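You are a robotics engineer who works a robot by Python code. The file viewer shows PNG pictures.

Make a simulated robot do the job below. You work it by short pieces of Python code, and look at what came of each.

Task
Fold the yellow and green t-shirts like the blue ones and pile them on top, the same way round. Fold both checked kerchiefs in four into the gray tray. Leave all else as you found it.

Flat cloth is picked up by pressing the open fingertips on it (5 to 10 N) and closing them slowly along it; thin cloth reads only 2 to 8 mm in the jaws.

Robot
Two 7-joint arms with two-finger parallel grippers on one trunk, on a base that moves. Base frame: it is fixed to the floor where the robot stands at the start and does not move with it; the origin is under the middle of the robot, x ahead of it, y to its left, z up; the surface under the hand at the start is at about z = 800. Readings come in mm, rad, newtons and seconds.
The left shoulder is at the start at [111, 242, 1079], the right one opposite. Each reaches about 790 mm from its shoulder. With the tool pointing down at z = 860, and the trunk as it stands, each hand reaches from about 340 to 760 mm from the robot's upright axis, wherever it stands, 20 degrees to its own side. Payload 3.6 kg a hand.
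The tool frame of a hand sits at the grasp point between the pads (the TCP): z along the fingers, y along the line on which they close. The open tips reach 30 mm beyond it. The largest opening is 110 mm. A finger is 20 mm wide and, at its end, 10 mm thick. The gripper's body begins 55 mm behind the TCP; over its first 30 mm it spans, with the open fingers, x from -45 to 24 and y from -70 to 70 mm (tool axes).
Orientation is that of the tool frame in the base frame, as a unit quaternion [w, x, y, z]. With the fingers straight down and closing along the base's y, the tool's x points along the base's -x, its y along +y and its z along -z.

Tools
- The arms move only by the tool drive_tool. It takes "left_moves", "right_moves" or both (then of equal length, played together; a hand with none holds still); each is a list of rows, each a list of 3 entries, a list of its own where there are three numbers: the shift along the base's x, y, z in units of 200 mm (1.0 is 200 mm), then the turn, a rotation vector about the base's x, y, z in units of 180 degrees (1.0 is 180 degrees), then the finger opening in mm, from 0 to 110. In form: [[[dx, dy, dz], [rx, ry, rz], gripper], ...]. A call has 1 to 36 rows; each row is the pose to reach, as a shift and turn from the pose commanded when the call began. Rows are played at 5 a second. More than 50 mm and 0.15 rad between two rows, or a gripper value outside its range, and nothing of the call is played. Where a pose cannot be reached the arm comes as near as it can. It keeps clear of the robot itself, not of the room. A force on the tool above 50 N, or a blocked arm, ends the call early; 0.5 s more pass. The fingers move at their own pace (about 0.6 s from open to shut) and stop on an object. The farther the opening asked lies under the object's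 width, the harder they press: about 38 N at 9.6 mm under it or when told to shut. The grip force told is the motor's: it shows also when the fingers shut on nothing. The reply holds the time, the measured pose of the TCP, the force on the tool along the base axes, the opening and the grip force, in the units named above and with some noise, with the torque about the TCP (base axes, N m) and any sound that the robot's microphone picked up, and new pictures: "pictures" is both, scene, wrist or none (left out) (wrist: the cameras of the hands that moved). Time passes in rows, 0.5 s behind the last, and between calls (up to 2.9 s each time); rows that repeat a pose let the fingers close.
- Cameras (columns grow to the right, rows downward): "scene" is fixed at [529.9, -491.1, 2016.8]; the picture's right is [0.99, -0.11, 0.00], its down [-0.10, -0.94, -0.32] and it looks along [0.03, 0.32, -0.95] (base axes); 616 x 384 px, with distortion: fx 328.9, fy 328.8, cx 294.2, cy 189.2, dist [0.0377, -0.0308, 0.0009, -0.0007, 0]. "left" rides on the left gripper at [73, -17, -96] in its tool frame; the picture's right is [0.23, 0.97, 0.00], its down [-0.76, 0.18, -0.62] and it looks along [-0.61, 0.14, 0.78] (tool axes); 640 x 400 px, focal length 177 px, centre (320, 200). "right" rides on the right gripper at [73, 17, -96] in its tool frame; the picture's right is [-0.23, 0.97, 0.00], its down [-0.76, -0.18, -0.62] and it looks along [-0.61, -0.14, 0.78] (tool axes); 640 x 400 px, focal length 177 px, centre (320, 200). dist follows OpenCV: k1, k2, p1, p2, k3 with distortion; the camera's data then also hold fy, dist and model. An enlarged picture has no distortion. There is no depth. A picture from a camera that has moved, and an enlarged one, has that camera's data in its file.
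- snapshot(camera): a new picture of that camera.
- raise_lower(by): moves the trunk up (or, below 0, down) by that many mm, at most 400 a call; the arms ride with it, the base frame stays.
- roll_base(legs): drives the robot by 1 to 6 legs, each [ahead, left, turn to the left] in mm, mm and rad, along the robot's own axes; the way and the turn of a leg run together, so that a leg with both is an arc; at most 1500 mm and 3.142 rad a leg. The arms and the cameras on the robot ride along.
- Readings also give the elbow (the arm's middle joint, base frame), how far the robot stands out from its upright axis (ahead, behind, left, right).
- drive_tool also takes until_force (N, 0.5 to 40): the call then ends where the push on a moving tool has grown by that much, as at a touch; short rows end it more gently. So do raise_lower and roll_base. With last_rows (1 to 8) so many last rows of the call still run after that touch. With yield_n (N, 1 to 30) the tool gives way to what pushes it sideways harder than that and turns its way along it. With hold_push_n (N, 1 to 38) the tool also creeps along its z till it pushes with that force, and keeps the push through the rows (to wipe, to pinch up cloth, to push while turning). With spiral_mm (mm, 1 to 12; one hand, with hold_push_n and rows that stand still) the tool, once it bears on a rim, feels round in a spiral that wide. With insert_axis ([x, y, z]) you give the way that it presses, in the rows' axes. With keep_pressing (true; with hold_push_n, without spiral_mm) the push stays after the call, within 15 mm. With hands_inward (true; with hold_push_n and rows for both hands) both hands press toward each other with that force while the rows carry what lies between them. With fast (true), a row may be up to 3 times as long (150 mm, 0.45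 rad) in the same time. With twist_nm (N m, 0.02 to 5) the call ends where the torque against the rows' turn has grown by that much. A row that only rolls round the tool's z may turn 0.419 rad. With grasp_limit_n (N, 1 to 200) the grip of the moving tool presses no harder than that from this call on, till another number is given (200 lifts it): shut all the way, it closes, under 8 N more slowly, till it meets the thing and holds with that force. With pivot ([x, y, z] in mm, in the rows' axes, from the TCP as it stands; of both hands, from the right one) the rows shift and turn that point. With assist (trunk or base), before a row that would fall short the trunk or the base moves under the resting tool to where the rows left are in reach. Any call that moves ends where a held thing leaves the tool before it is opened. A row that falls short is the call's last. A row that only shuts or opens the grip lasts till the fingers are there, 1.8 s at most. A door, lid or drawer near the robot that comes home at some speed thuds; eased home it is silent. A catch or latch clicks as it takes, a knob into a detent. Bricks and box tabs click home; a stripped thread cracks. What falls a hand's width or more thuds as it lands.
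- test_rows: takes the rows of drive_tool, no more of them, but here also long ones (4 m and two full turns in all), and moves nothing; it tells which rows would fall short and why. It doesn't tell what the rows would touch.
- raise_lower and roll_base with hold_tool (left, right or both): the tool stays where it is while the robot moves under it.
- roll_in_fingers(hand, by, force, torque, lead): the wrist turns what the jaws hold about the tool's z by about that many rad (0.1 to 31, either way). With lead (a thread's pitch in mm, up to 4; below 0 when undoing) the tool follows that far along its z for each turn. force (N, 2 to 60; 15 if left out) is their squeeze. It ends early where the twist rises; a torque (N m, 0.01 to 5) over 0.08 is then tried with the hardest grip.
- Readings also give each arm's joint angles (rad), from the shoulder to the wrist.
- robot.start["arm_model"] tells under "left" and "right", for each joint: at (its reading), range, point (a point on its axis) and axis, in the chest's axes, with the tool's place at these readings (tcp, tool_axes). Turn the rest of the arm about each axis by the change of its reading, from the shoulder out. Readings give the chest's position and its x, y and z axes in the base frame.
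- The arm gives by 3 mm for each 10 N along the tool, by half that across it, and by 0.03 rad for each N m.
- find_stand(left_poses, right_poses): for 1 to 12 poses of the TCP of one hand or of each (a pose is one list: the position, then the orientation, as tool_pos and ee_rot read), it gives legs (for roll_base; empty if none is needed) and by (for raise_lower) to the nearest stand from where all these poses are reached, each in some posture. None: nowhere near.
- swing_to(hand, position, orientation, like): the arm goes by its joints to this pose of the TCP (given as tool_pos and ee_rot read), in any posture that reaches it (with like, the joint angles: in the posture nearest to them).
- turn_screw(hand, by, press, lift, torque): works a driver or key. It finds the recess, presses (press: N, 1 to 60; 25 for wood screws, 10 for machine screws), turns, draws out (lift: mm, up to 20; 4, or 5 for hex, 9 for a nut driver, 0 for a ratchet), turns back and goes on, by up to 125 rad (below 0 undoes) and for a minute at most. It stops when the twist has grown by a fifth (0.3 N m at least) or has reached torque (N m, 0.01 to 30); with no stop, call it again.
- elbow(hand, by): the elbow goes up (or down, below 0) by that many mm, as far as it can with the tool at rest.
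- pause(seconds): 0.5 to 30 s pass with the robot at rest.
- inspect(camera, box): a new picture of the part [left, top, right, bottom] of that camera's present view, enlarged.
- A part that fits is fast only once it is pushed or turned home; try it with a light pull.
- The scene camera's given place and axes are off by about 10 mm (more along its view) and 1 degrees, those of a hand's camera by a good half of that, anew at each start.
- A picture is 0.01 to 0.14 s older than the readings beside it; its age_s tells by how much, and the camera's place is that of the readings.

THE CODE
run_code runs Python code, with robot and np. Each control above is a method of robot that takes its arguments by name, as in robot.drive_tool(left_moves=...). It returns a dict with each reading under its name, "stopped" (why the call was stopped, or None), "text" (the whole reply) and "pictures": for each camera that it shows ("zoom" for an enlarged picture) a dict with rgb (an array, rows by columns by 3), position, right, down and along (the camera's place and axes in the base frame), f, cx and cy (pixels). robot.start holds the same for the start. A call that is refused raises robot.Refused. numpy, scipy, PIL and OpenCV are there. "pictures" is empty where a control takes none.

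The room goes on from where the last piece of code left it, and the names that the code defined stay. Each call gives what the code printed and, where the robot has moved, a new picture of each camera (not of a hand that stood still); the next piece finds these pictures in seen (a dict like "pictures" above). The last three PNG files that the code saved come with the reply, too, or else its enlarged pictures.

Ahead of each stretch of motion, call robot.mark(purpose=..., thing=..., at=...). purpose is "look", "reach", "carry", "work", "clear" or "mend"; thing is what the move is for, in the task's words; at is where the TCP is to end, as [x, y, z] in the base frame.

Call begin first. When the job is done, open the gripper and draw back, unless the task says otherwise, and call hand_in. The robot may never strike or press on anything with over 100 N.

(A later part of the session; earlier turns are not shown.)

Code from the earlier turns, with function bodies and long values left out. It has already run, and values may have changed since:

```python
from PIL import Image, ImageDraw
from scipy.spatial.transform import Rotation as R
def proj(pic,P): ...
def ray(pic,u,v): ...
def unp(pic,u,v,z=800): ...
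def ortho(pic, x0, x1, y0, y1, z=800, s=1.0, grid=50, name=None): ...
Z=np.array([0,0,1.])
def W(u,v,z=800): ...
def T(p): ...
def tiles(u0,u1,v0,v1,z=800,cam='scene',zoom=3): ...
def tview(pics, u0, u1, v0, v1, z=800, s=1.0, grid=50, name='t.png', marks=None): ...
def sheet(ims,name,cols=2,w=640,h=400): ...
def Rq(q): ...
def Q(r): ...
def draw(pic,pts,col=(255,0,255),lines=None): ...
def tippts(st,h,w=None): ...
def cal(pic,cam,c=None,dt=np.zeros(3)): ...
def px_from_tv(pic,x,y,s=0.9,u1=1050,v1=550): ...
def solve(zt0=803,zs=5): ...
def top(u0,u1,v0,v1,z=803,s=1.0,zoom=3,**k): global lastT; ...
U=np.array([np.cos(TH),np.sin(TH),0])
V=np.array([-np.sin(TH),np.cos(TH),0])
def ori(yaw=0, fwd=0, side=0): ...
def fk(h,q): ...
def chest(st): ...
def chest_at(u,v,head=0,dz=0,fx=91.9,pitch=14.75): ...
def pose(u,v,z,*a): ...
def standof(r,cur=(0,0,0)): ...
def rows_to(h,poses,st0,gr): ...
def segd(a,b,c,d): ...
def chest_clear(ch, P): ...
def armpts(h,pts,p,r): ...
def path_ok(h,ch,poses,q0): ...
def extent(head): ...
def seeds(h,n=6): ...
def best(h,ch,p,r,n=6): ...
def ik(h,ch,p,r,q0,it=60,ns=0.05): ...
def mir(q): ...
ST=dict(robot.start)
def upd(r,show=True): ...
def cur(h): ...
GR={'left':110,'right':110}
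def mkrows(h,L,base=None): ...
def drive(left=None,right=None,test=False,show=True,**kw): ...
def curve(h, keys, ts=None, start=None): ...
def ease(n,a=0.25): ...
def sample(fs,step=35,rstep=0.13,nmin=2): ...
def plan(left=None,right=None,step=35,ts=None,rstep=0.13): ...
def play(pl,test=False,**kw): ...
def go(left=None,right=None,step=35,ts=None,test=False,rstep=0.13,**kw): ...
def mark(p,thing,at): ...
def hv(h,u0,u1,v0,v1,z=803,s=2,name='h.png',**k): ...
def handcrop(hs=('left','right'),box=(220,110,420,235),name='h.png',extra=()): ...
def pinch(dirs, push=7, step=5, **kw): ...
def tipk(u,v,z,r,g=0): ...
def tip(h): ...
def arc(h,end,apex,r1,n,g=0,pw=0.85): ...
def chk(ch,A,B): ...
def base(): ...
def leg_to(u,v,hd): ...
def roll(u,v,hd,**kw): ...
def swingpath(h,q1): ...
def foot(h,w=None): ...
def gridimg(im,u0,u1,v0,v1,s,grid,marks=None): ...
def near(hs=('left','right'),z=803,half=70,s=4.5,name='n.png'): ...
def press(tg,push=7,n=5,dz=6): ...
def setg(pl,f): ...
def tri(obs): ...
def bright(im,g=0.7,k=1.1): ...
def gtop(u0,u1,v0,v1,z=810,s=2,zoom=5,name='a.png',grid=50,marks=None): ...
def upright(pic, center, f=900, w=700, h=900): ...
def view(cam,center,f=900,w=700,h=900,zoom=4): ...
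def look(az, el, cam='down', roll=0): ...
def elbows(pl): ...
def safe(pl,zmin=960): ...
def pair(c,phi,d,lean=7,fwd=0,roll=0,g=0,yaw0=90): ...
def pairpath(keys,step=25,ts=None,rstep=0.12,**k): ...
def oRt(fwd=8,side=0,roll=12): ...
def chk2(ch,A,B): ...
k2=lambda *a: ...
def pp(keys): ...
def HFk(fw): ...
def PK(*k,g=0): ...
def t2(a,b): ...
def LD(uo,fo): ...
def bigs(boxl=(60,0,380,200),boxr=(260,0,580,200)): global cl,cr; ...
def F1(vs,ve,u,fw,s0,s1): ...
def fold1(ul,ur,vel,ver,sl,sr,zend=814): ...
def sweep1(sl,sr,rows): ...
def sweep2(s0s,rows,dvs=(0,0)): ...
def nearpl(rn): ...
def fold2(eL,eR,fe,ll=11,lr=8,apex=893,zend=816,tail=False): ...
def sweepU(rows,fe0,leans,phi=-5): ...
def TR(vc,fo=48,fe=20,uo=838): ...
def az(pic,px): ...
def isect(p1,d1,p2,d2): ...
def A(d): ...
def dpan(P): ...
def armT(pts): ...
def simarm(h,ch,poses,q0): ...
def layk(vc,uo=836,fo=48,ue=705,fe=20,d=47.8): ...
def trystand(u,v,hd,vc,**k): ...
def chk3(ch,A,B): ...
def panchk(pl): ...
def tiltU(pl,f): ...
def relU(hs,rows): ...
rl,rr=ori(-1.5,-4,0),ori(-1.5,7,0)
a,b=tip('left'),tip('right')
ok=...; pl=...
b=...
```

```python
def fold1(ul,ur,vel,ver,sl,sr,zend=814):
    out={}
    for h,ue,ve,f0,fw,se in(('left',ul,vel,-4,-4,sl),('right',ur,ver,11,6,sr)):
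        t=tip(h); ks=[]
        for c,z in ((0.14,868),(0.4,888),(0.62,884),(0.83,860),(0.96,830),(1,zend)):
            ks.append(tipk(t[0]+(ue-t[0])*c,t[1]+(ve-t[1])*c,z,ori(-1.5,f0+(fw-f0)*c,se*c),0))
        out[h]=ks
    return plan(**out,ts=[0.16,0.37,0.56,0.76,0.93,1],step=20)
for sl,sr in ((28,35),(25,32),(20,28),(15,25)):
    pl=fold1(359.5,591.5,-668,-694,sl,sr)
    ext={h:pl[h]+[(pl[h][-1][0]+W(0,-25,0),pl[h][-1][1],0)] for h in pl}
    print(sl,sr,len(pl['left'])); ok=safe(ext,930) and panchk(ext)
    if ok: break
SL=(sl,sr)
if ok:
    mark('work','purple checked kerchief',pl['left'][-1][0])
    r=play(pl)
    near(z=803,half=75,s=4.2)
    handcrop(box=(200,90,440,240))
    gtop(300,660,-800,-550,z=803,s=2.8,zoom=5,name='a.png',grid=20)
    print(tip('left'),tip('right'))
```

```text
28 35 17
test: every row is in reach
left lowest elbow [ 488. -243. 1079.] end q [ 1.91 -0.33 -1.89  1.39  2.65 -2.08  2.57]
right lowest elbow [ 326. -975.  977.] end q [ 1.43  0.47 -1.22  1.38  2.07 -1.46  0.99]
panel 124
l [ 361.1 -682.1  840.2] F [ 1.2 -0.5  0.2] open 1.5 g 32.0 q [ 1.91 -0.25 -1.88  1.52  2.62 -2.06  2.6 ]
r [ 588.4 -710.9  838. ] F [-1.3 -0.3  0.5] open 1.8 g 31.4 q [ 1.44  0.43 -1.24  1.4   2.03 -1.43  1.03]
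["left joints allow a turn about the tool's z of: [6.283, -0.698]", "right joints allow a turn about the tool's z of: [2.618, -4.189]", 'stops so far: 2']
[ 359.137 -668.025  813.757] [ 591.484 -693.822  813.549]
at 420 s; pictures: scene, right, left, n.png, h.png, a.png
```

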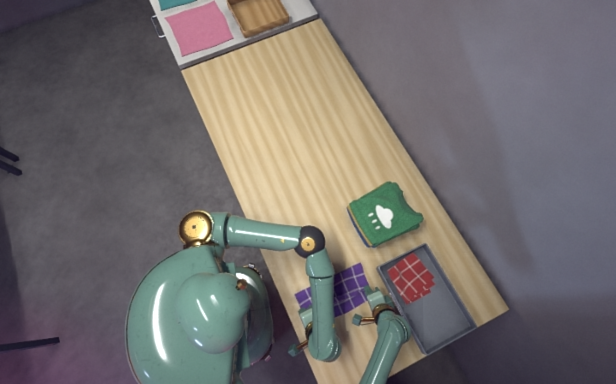

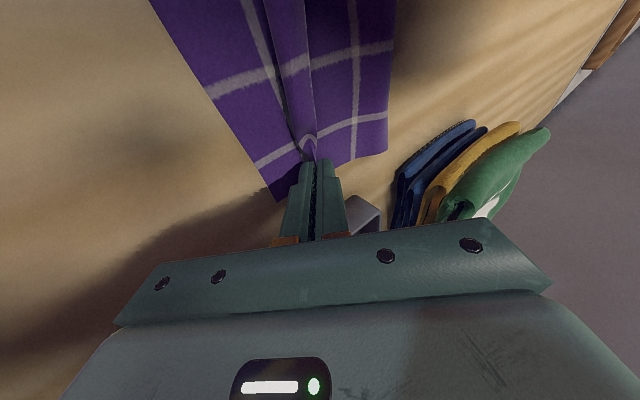

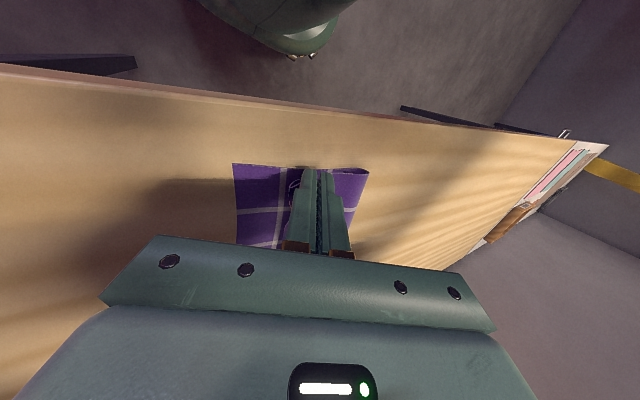

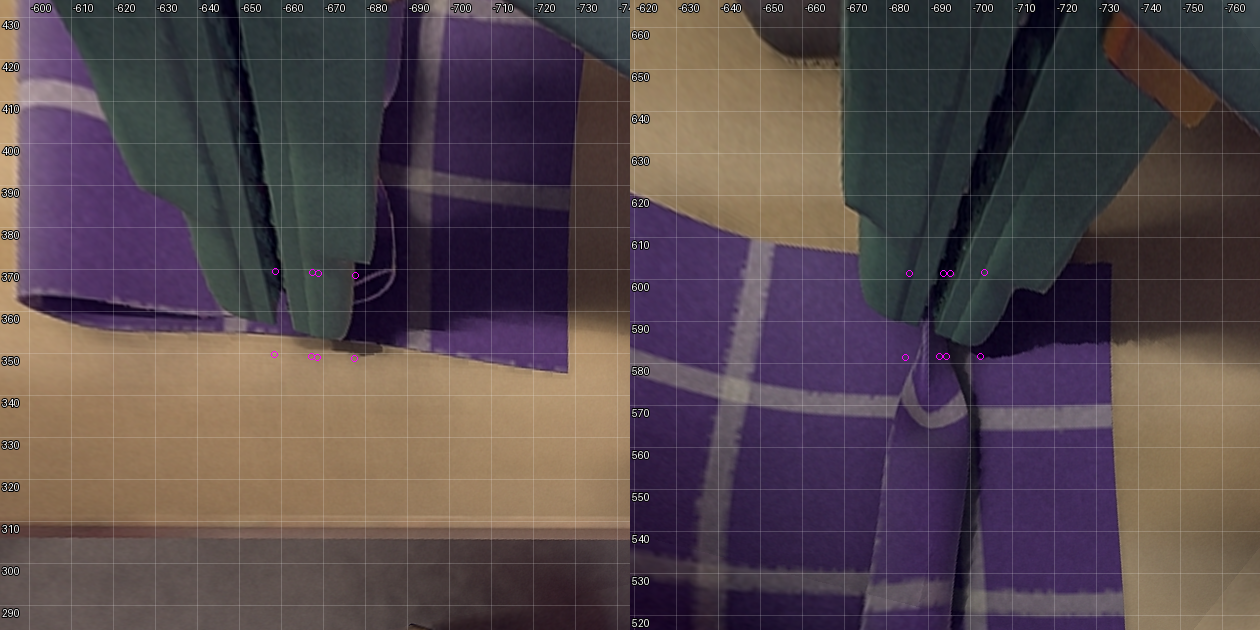

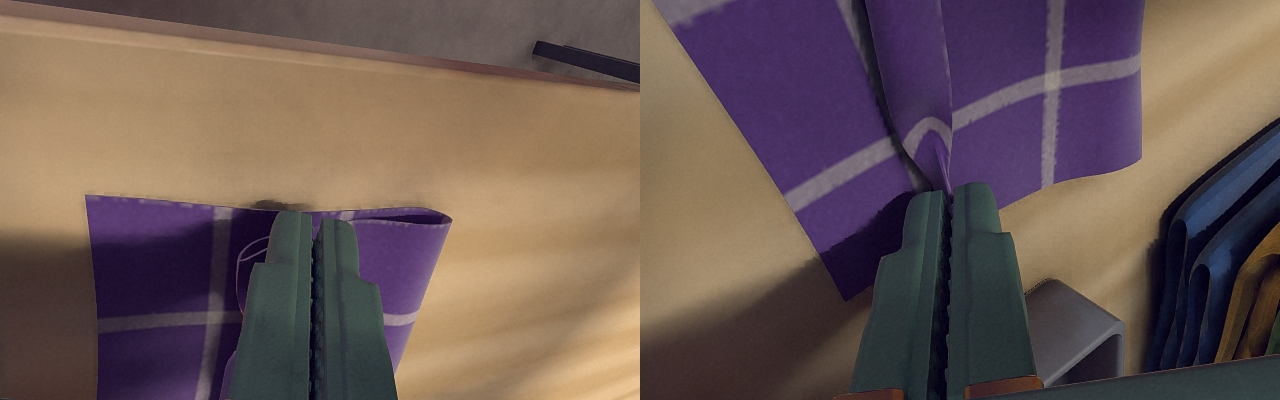

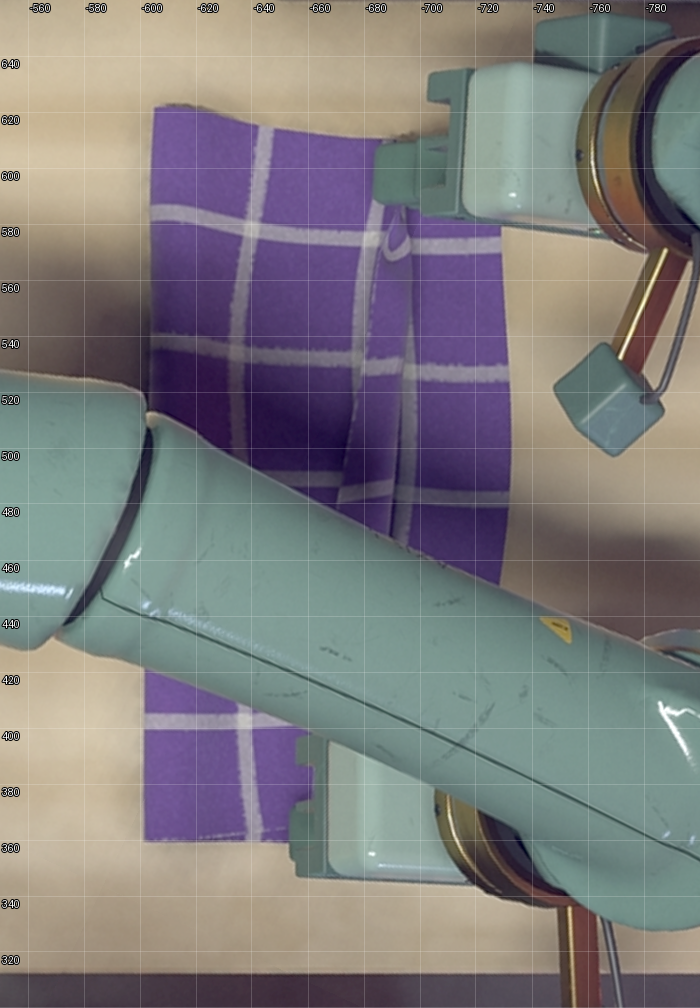

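```python
def sweep1(sl,sr,rows,fws=(-4,6)):
    out={}
    for h,fw,s0 in(('left',fws[0],sl),('right',fws[1],sr)):
        t=tip(h); L=[]
        for dv,zf,fr,g in rows:
            s=5+(s0-5)*fr; r_=ori(-1.5,fw,s); y=r_.apply([0,1,0]); y=y*np.sign(y@V)
            p=W(t[0],t[1]+1+dv,zf)-y*g/2
            L.append((p-r_.apply([0,0,30]),r_,g))
        out[h]=L
    return out
SW=[(1,816,0.85,14),(1,815,0.65,14),(-4,814,0.42,14),(-13,813,0.2,14),(-24,812,0.05,14),(-35,813,0,14),(-44,824,0,16),(-44,850,0,20)]
pl=sweep1(*SL,SW)
if safe(pl,930) and panchk(pl):
    mark('clear','purple checked kerchief',pl['left'][-1][0])
    r=play(pl)
    near(z=802,half=90,s=3.4)
    gtop(300,660,-800,-550,z=803,s=2.8,zoom=5,name='a.png',grid=20)
```

```text
test: every row is in reach
left lowest elbow [ 478. -460. 1066.] end q [ 1.87 -0.11 -1.65  1.69  2.29 -1.85  2.58]
right lowest elbow [ 330. -972.  987.] end q [ 1.74  0.36 -1.48  1.43  2.02 -1.78  1.42]
panel 140
l [ 360.8 -723.7  879.4] F [-0.2 -0.   0.4] open 20.2 g 0.0 q [ 1.88 -0.11 -1.66  1.69  2.3  -1.84  2.58]
r [ 588.7 -749.8  878.8] F [0.3 0.1 0. ] open 20.0 g 0.1 q [ 1.74  0.36 -1.48  1.44  2.01 -1.79  1.42]
["left joints allow a turn about the tool's z of: [6.109, -1.222]", "right joints allow a turn about the tool's z of: [2.094, -4.712]", 'stops so far: 2']
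at 422 s; pictures: scene, right, left, n.png, a.png
```

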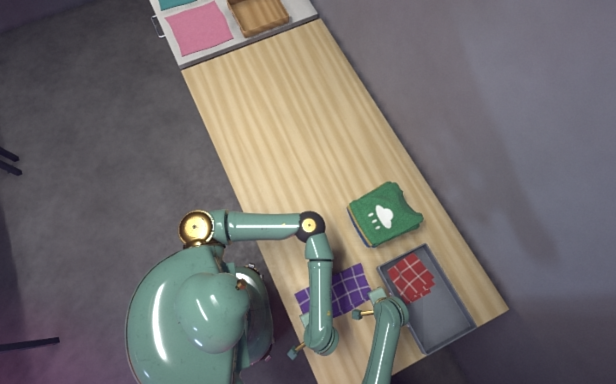

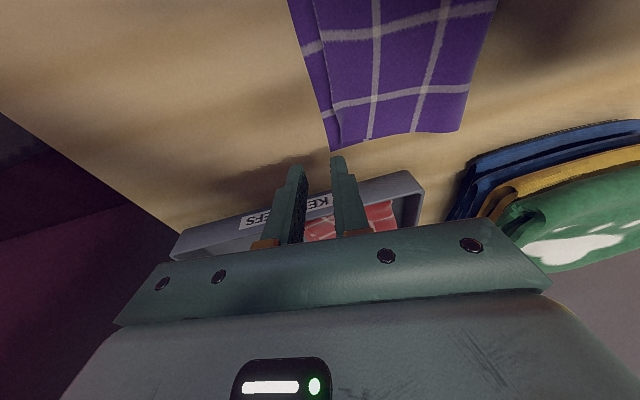

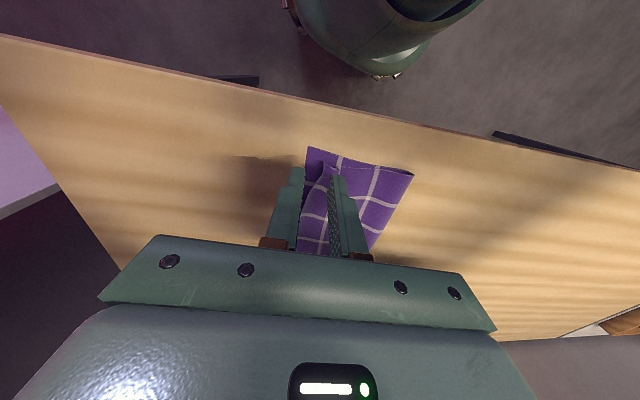

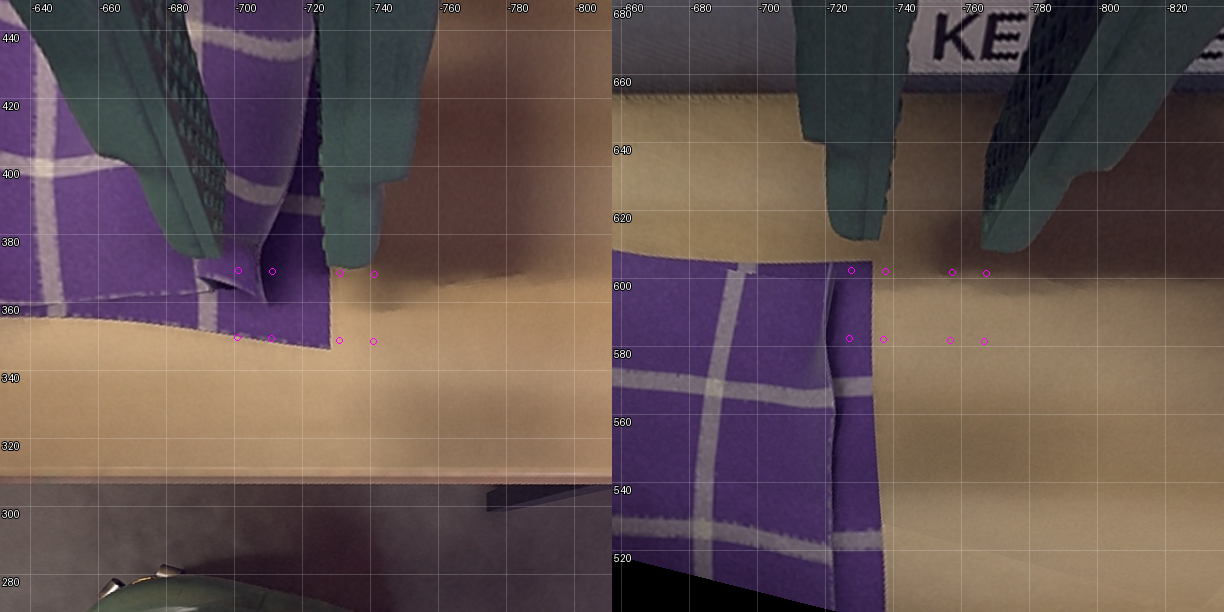

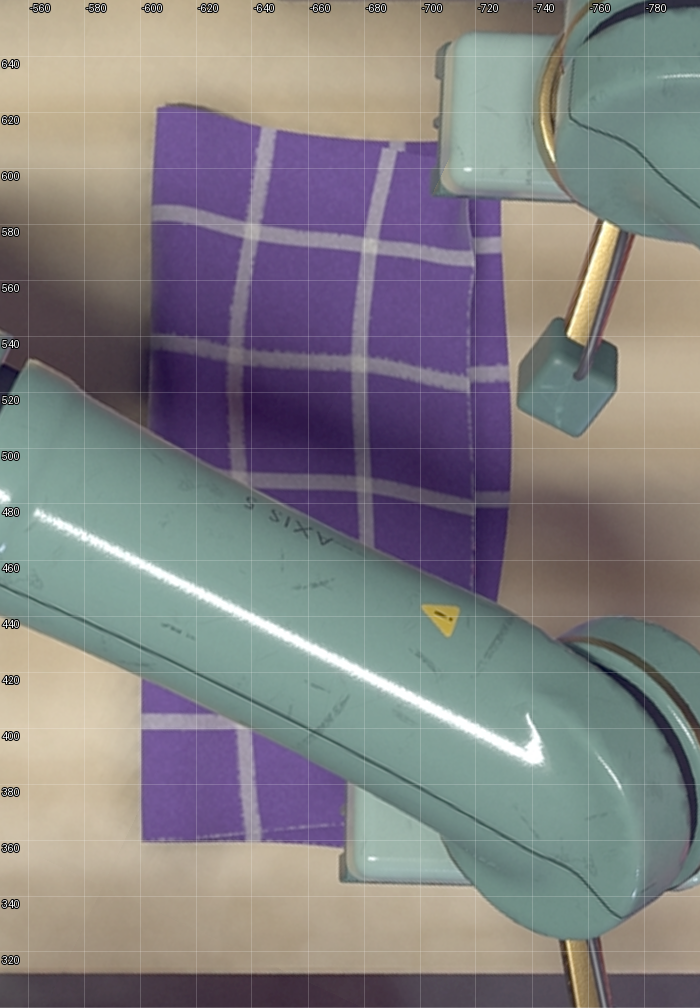

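```python
rl=R.from_rotvec(Z*np.radians(-6))*ori(-90,1,-13); rr=R.from_rotvec(Z*np.radians(-1))*ori(90,-2,2)
pl=plan(left=[tipk(400,-695,872,ori(-16,-3,2),22),tipk(500,-635,885,ori(-56,0,-6),28),tipk(592,-617,856,ori(-90,1,-12),28),tipk(606,-617,824,rl,28)],
        right=[tipk(590,-746,860,ori(14,5,4),22),tipk(590,-738,866,ori(52,1,3),30),tipk(591,-725,850,ori(83,-2,2),30),tipk(592,-720,824,rr,30)],ts=[0.17,0.52,0.85,1],step=35,rstep=0.14)
if safe(pl,930) and panchk(pl):
    mark('reach','purple checked kerchief',pl['left'][-1][0])
    r=play(pl)
    near(z=802,half=50,s=6.3)
    gtop(300,660,-800,-550,z=803,s=2.8,zoom=5,name='a.png',grid=20)
    print(tip('left'),tip('right'),ST['left_opening'],ST['right_opening'])
```

```text
test: every row is in reach
left lowest elbow [ 474. -326.  949.] end q [ 1.32  0.32 -0.95  1.51  1.87 -2.15  0.25]
right lowest elbow [ 371. -903. 1013.] end q [ 1.58  0.17 -1.28  1.2   2.03 -2.12 -0.07]
panel 149
l [ 606.9 -610.4  852.5] F [0.2 0.3 0.5] open 29.2 g 0.2 q [ 1.33  0.32 -0.95  1.5   1.88 -2.15  0.26]
r [ 592.8 -721.2  853.6] F [ 0.1 -0.4  0.2] open 28.8 g 0.0 q [ 1.59  0.17 -1.29  1.21  2.05 -2.11 -0.07]
["left joints allow a turn about the tool's z of: [3.491, -2.967]", "right joints allow a turn about the tool's z of: [3.665, -3.142]", 'stops so far: 2']
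[ 606.625 -616.945  823.225] [ 591.596 -720.166  823.64 ] 29.2 28.8
at 426 s; pictures: scene, right, left, n.png, a.png
```

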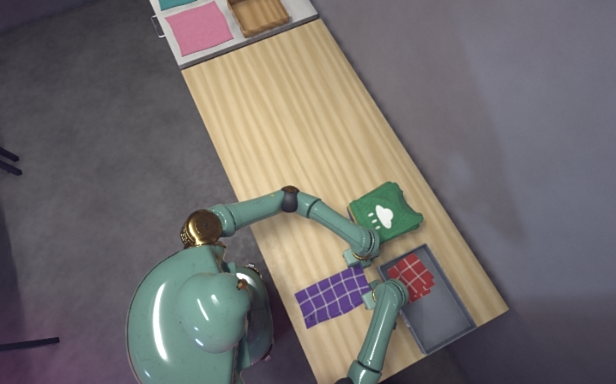

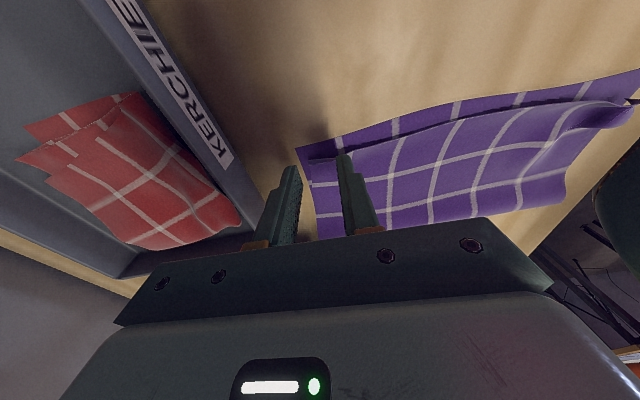

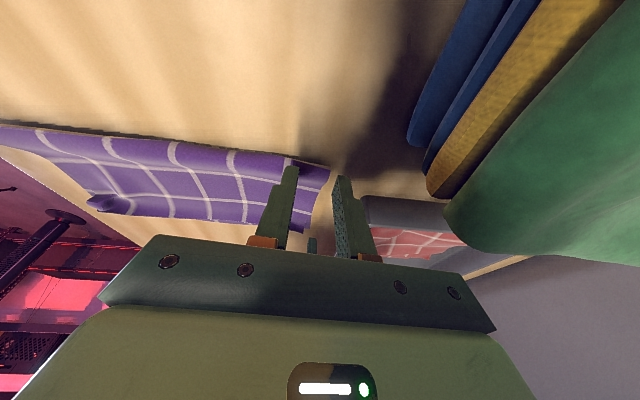

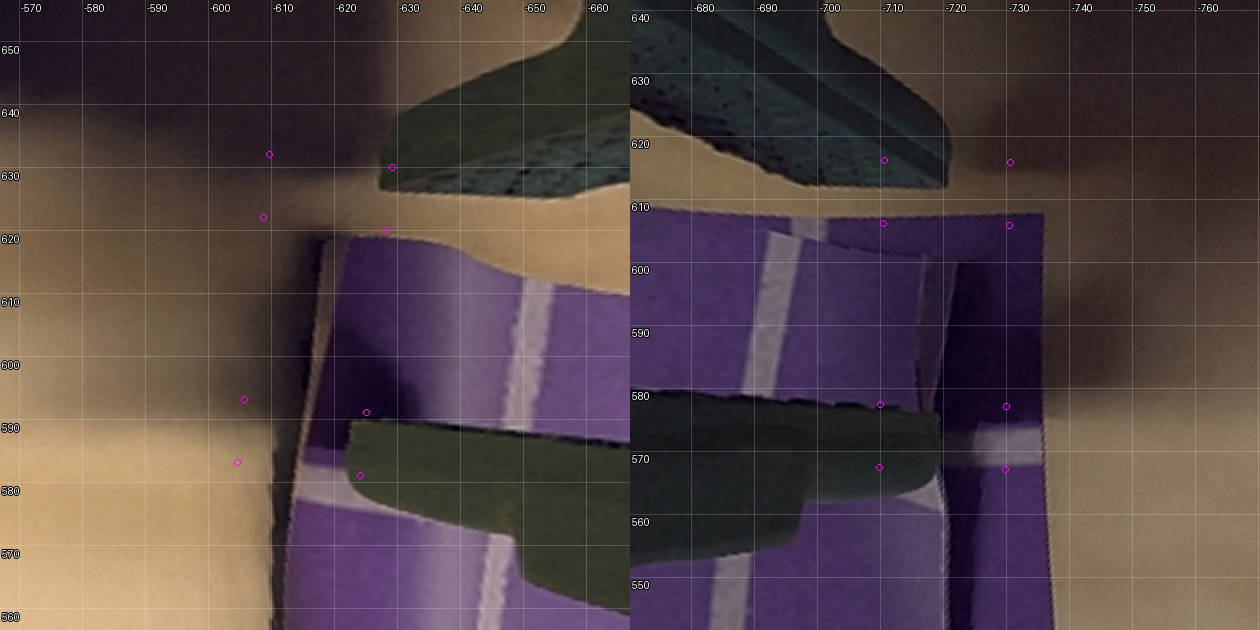

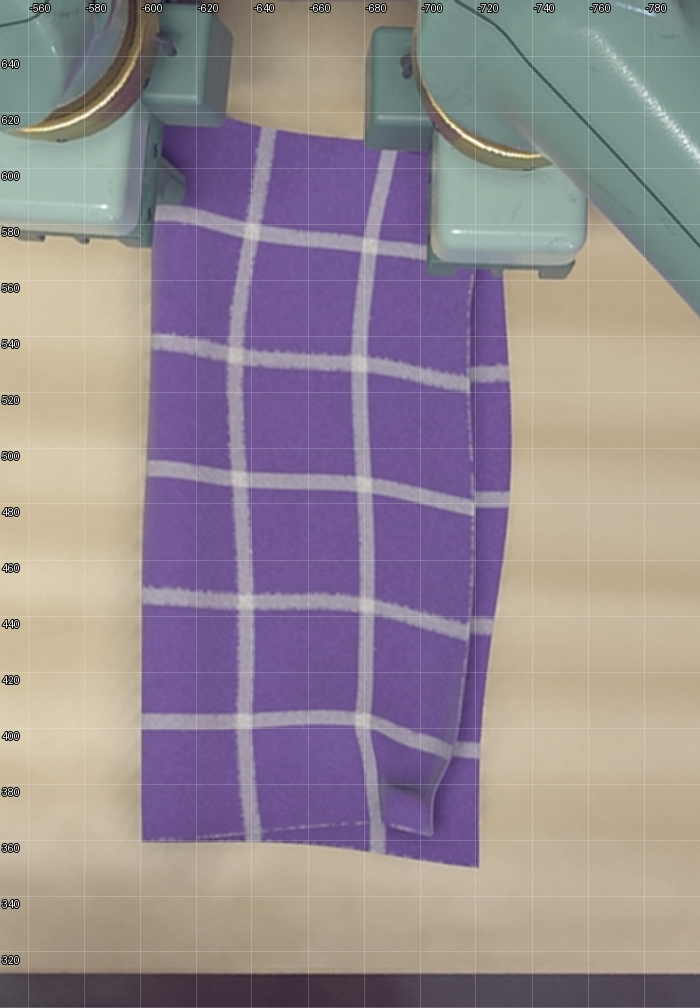

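```python
GR['left']=29;GR['right']=29
t_={'left':[tipk(607.5,-621,800,rl,29),tipk(595,-620,800,rl,0)],'right':[tipk(596,-717,800,rr,29),tipk(584,-717,800,rr,0)]}
if safe(t_,920):
    mark('reach','purple checked kerchief',W(607,-614,830))
    r=press({'left':(607.5,-621,800,rl),'right':(596,-717,800,rr)},push=7.5)
    print(tip('left'),tip('right'))
    handcrop(box=(230,110,400,216),name='g.png')
    mark('work','purple checked kerchief',W(595,-613,830))
    r=pinch({'left':R.from_rotvec(Z*np.radians(-6)).apply(-U),'right':-U},push=7.5,step=4)
    print(tip('left'),tip('right'))
    handcrop(box=(230,110,400,216))
    a=robot.inspect(camera='right',box=[270,115,366,175])['pictures']['zoom']
    Image.fromarray(bright(a['rgb'],0.5,1.0)).resize((1280,800),Image.LANCZOS).save('b.png')
```

```text
test: every row is in reach
left lowest elbow [ 466. -325.  932.] end q [ 1.26  0.32 -0.95  1.54  1.81 -2.11  0.24]
right lowest elbow [ 367. -906.  998.] end q [ 1.54  0.18 -1.3   1.24  1.98 -2.07 -0.08]
l [ 607.2 -615.7  830.6] F [0.2 2.1 9. ] open 29.2 g 0.1 q [ 1.28  0.3  -0.94  1.47  1.8  -2.1   0.19]
r [ 596.6 -717.7  829.5] F [-0.4 -1.4  7.4] open 29.0 g 0.0 q [ 1.55  0.14 -1.29  1.16  1.97 -2.06 -0.12]
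["left joints allow a turn about the tool's z of: [3.316, -2.967]", "right joints allow a turn about the tool's z of: [3.665, -2.967]", 'stops so far: 2']
[ 607.018 -622.59   801.407] [ 595.47  -716.681  799.539]
l [ 595.4 -614.7  830.4] F [ 2.1 -0.5  7.4] open 1.5 g 29.4 q [ 1.26  0.32 -0.95  1.54  1.8  -2.09  0.23]
r [ 584.5 -717.6  830.2] F [ 1.8 -0.4  7.1] open 6.5 g 30.1 q [ 1.54  0.19 -1.3   1.25  1.97 -2.06 -0.08]
["left joints allow a turn about the tool's z of: [3.316, -2.793]", "right joints allow a turn about the tool's z of: [3.665, -3.142]", 'stops so far: 2']
[ 595.491 -621.84   801.263] [ 583.653 -716.346  800.238]
at 429 s; pictures: scene, right, left, g.png, h.png, b.png
```

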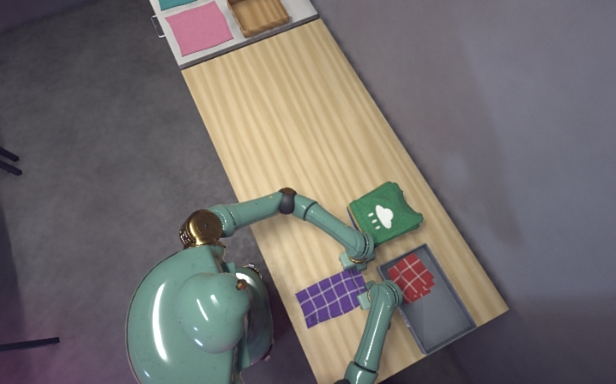

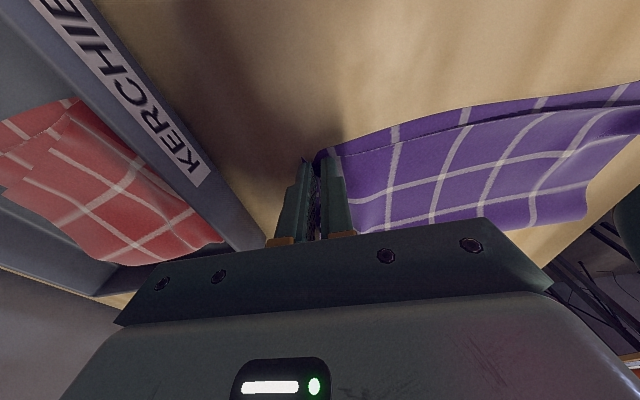

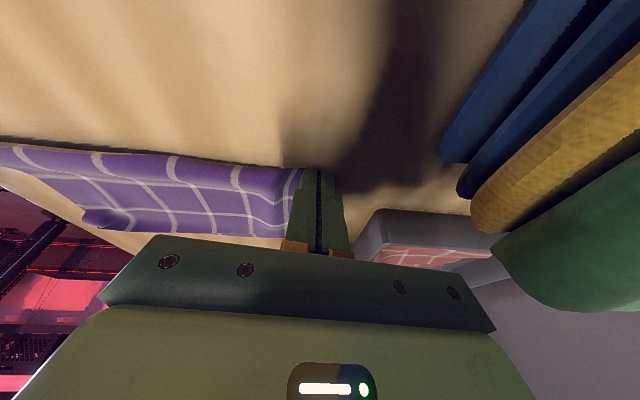

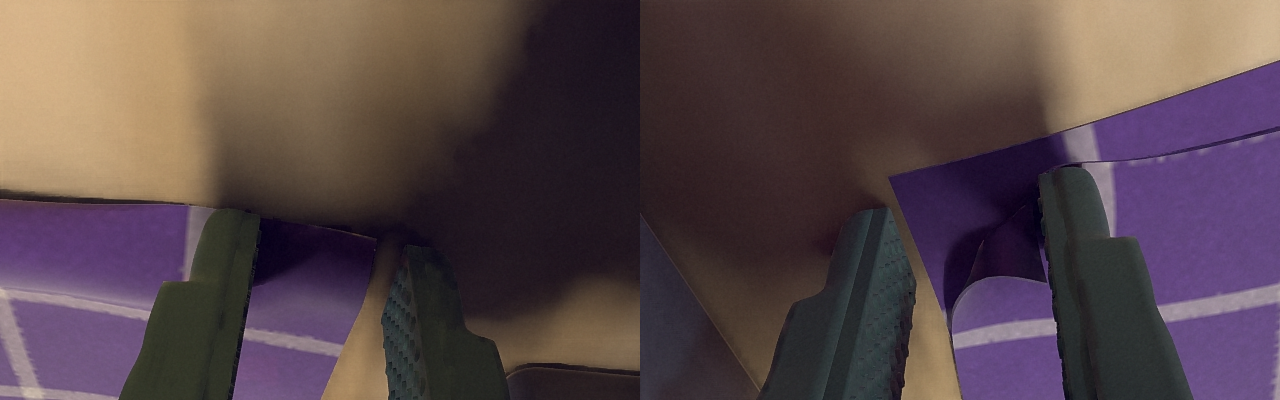

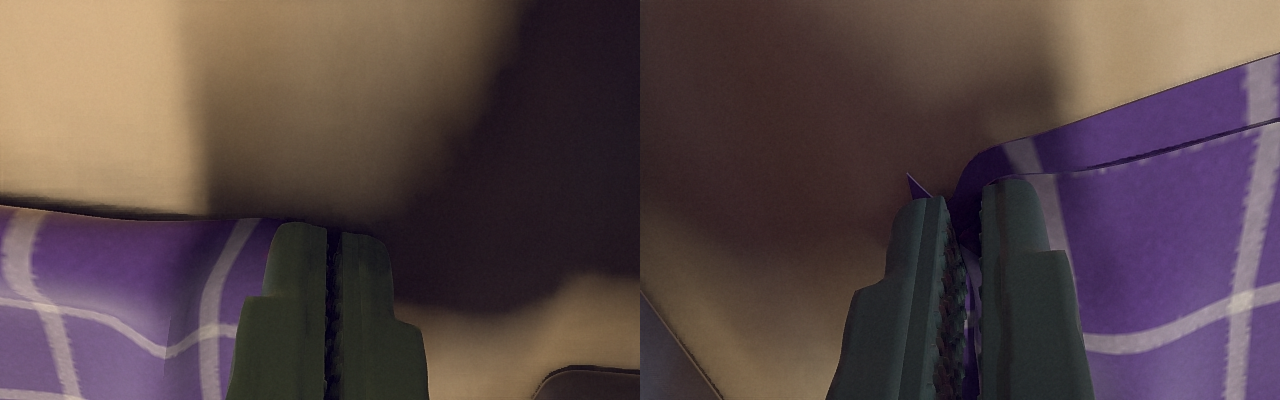

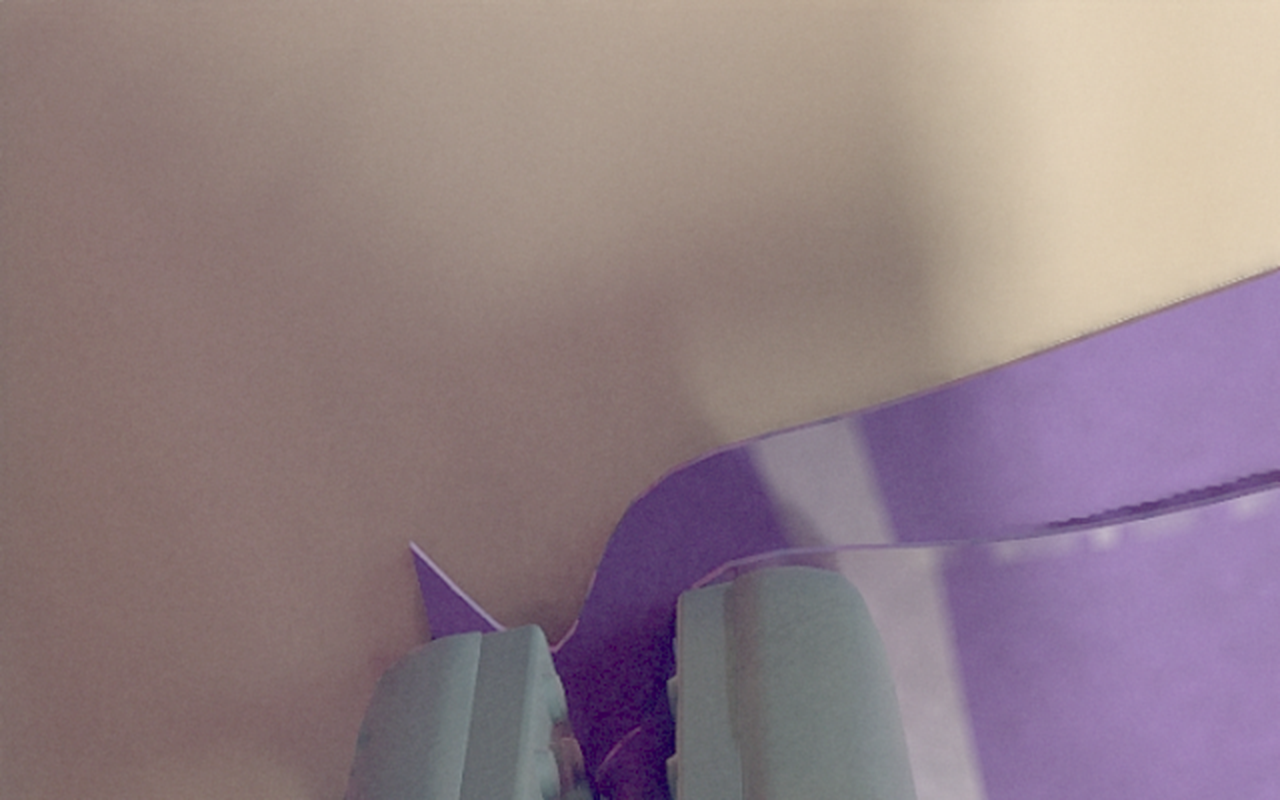

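```python
for fe in (25,20,15,10,5):
    print(fe); p_=fold2((385,-615),(374,-709.5),fe,ll=12,lr=4,tail=True); ok=safe(p_,915) and panchk(p_)
    if ok: break
FE=fe
if ok:
    plF=fold2((385,-615),(374,-709.5),fe,ll=12,lr=4)
    mark('work','purple checked kerchief',plF['left'][-1][0])
    r=play(plF)
    print(tip('left'),tip('right'))
    near(z=804,half=80,s=4)
    handcrop(box=(200,80,440,230))
    gtop(300,560,-800,-550,z=805,s=3.4,zoom=5,name='a.png',grid=20)
```

```text
25
test: left hand would fall short: row 21, 22 (row 21: the arm would meet the robot's body; short by 32.0 mm and 0.0 rad; the last pose is in reach with the trunk moved by 150.0 mm; with assist the robot looks for a place from which the rows are in reach)
right hand would fall short: row 18, 19, 20, 21, 22 (row 18: joint 4 at its end (1 is at the shoulder); short by 10.0 mm and 0.017 rad; the last pose is in reach with the trunk moved by 100.0 mm; with assist the robot looks for a place from which the rows are in reach)
left lowest elbow [ 466. -323.  935.] end q [ 1.69  0.14 -1.59  2.48  1.94 -2.39  1.73]
right lowest elbow [ 366. -910. 1001.] end q [ 2.9  -0.16 -2.39  2.48  1.47 -0.49  0.88]
20
test: left hand would fall short: row 21, 22 (row 21: the arm would meet the robot's body; short by 12.0 mm and 0.0 rad; the last pose is in reach with the trunk moved by 50.0 mm; with assist the robot looks for a place from which the rows are in reach)
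right hand would fall short: row 21, 22 (row 21: joint 4 at its end (1 is at the shoulder); short by 30.0 mm and 0.0 rad; the last pose is in reach with the trunk moved by 100.0 mm; with assist the robot looks for a place from which the rows are in reach)
left lowest elbow [ 466. -323.  935.] end q [ 1.63  0.2  -1.52  2.48  1.94 -2.33  1.62]
right lowest elbow [ 366. -910. 1001.] end q [ 2.42  0.29 -2.1   2.48  1.74 -1.19  0.78]
15
test: right hand would fall short: row 21, 22 (row 21: joint 4 at its end (1 is at the shoulder); short by 14.0 mm and 0.0 rad; the last pose is in reach with the trunk moved by 50.0 mm; with assist the robot looks for a place from which the rows are in reach)
left lowest elbow [ 466. -324.  935.] end q [ 1.58  0.26 -1.45  2.48  1.95 -2.27  1.51]
right lowest elbow [  309. -1008.  1001.] end q [ 2.12  0.47 -1.84  2.48  1.87 -1.55  0.78]
10
test: every row is in reach
left lowest elbow [ 466. -324.  935.] end q [ 1.55  0.29 -1.39  2.44  1.98 -2.22  1.4 ]
right lowest elbow [ 366. -909. 1001.] end q [ 1.84  0.54 -1.59  2.48  1.99 -1.86  0.82]
panel 153
l [ 379.8 -607.9  841.2] F [-0.2 -0.   0.4] open 1.5 g 29.3 q [ 1.36  0.38 -1.39  2.35  1.78 -2.18  1.17]
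r [ 367.9 -711.1  842.2] F [-0.1 -0.2  0.3] open 2.0 g 12.5 q [ 1.56  0.56 -1.52  2.39  1.83 -2.    0.75]
["left joints allow a turn about the tool's z of: [4.363, -1.745]", "right joints allow a turn about the tool's z of: [2.269, -4.014]", 'stops so far: 2']
[ 383.988 -614.369  812.214] [ 373.067 -709.74   812.681]
at 434 s; pictures: scene, right, left, n.png, h.png, a.png
```

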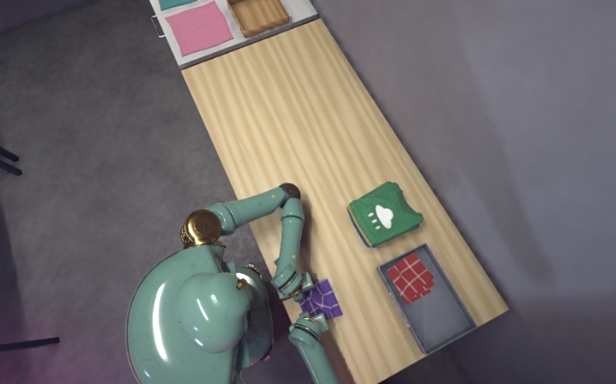

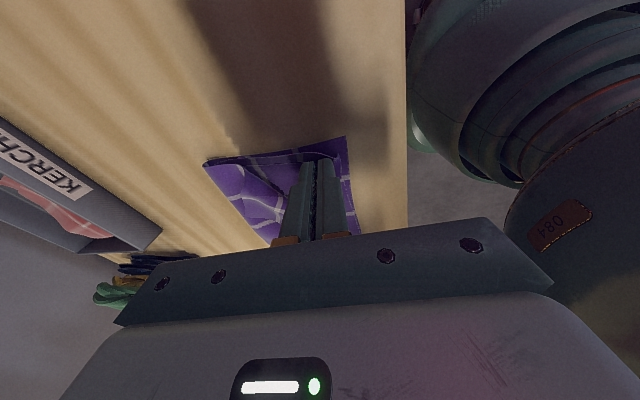

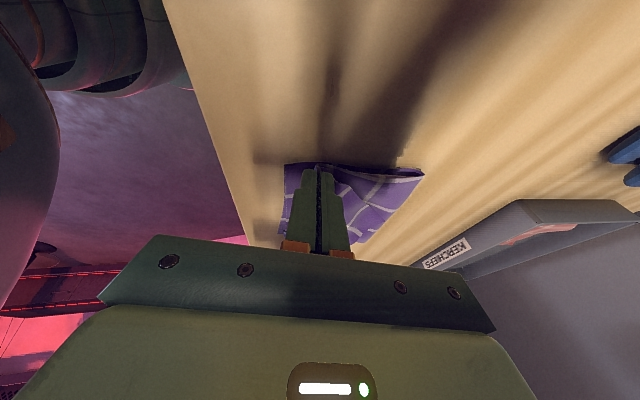

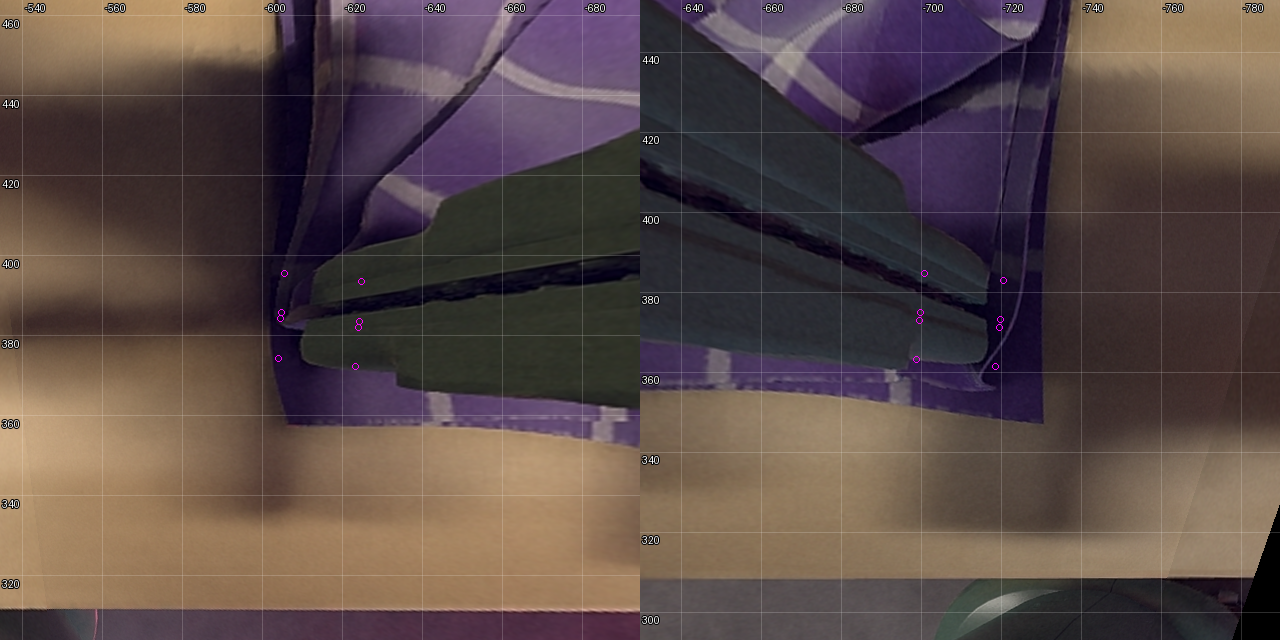

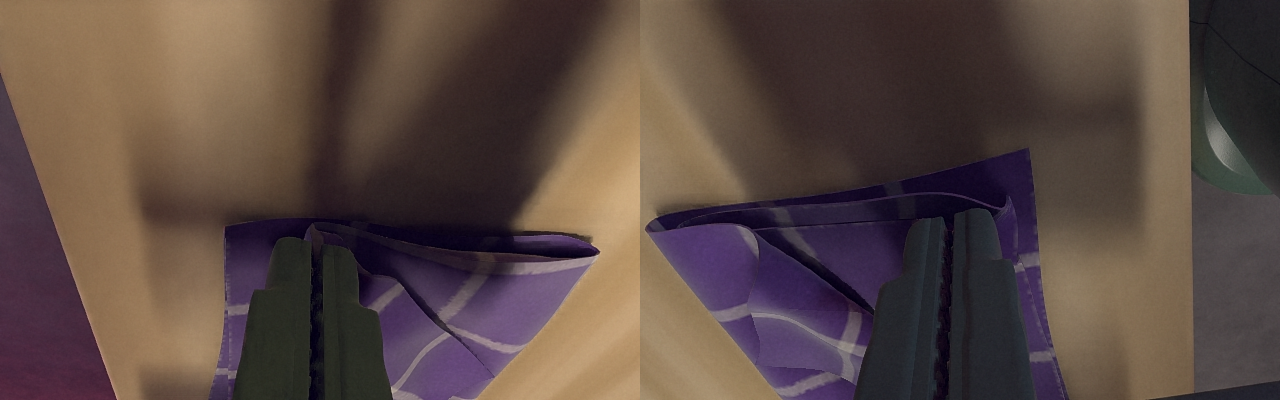

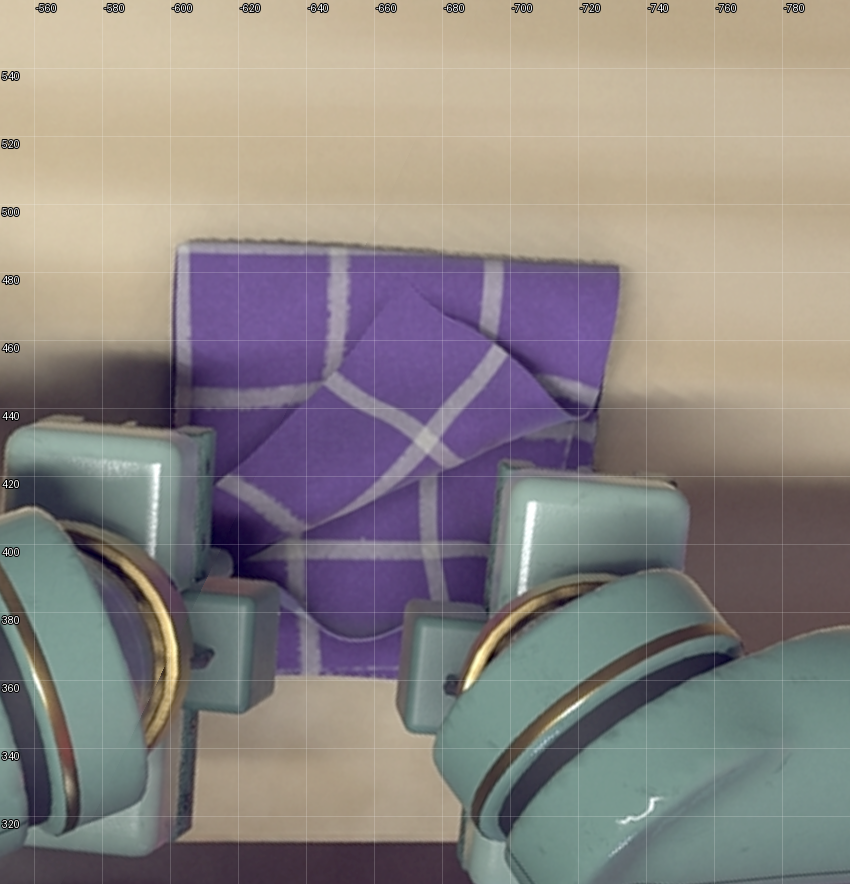

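```python
s_=sweepU([(0,816,0.8,14),(-1,816,0.5,14),(-8,815,0.2,14),(-17,815,0,14),(-24,820,-0.2,14),(-26,840,-0.3,16)],FE,(12,4))
fl=curve('left',[tipk(385,-585,872,ori(-93,0,-11),20),tipk(430,-530,890,ori(-90,0,-10),20)],ts=[0.4,1],start=s_['left'][-1])
fr=curve('right',[tipk(372,-706,865,ori(88,-2,3),20),tipk(420,-695,862,ori(95,-2,2),24)],ts=[0.4,1],start=s_['right'][-1])
o=sample([fl,fr],30,0.13)
pl={'left':s_['left']+o[0],'right':s_['right']+o[1]}
if safe(pl,915) and panchk(pl):
    mark('clear','purple checked kerchief',pl['right'][-1][0])
    r=play(pl)
    handcrop(box=(200,60,440,210))
    pr_=cal(robot.inspect(camera='right',box=[180,40,460,215])['pictures']['zoom'],'right')
    b=(320,520,-780,-580)
    Image.fromarray(gridimg(bright(tview([pr_],*b,806,4,name=None),0.6,1.0),*b,4,20,None)).save('b.png')
    gtop(300,560,-800,-550,z=805,s=3.4,zoom=5,name='a.png',grid=20)
```

```text
test: every row is in reach
left lowest elbow [ 471. -312.  946.] end q [ 1.53  0.7  -1.15  2.35  2.26 -2.13  0.99]
right lowest elbow [  311. -1009.  1008.] end q [ 1.69  0.43 -1.43  2.04  2.24 -2.07  0.42]
panel 153
l [ 429.7 -524.8  919.6] F [0.2 0.  0.1] open 19.5 g 0.0 q [ 1.53  0.7  -1.15  2.35  2.26 -2.14  0.99]
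r [ 421.  -695.8  891.2] F [-0.  -0.3  0.1] open 24.0 g 0.0 q [ 1.69  0.43 -1.42  2.04  2.24 -2.06  0.42]
["left joints allow a turn about the tool's z of: [4.363, -2.967]", "right joints allow a turn about the tool's z of: [3.665, -3.84]", 'stops so far: 2']
at 437 s; pictures: scene, right, left, h.png, b.png, a.png
```

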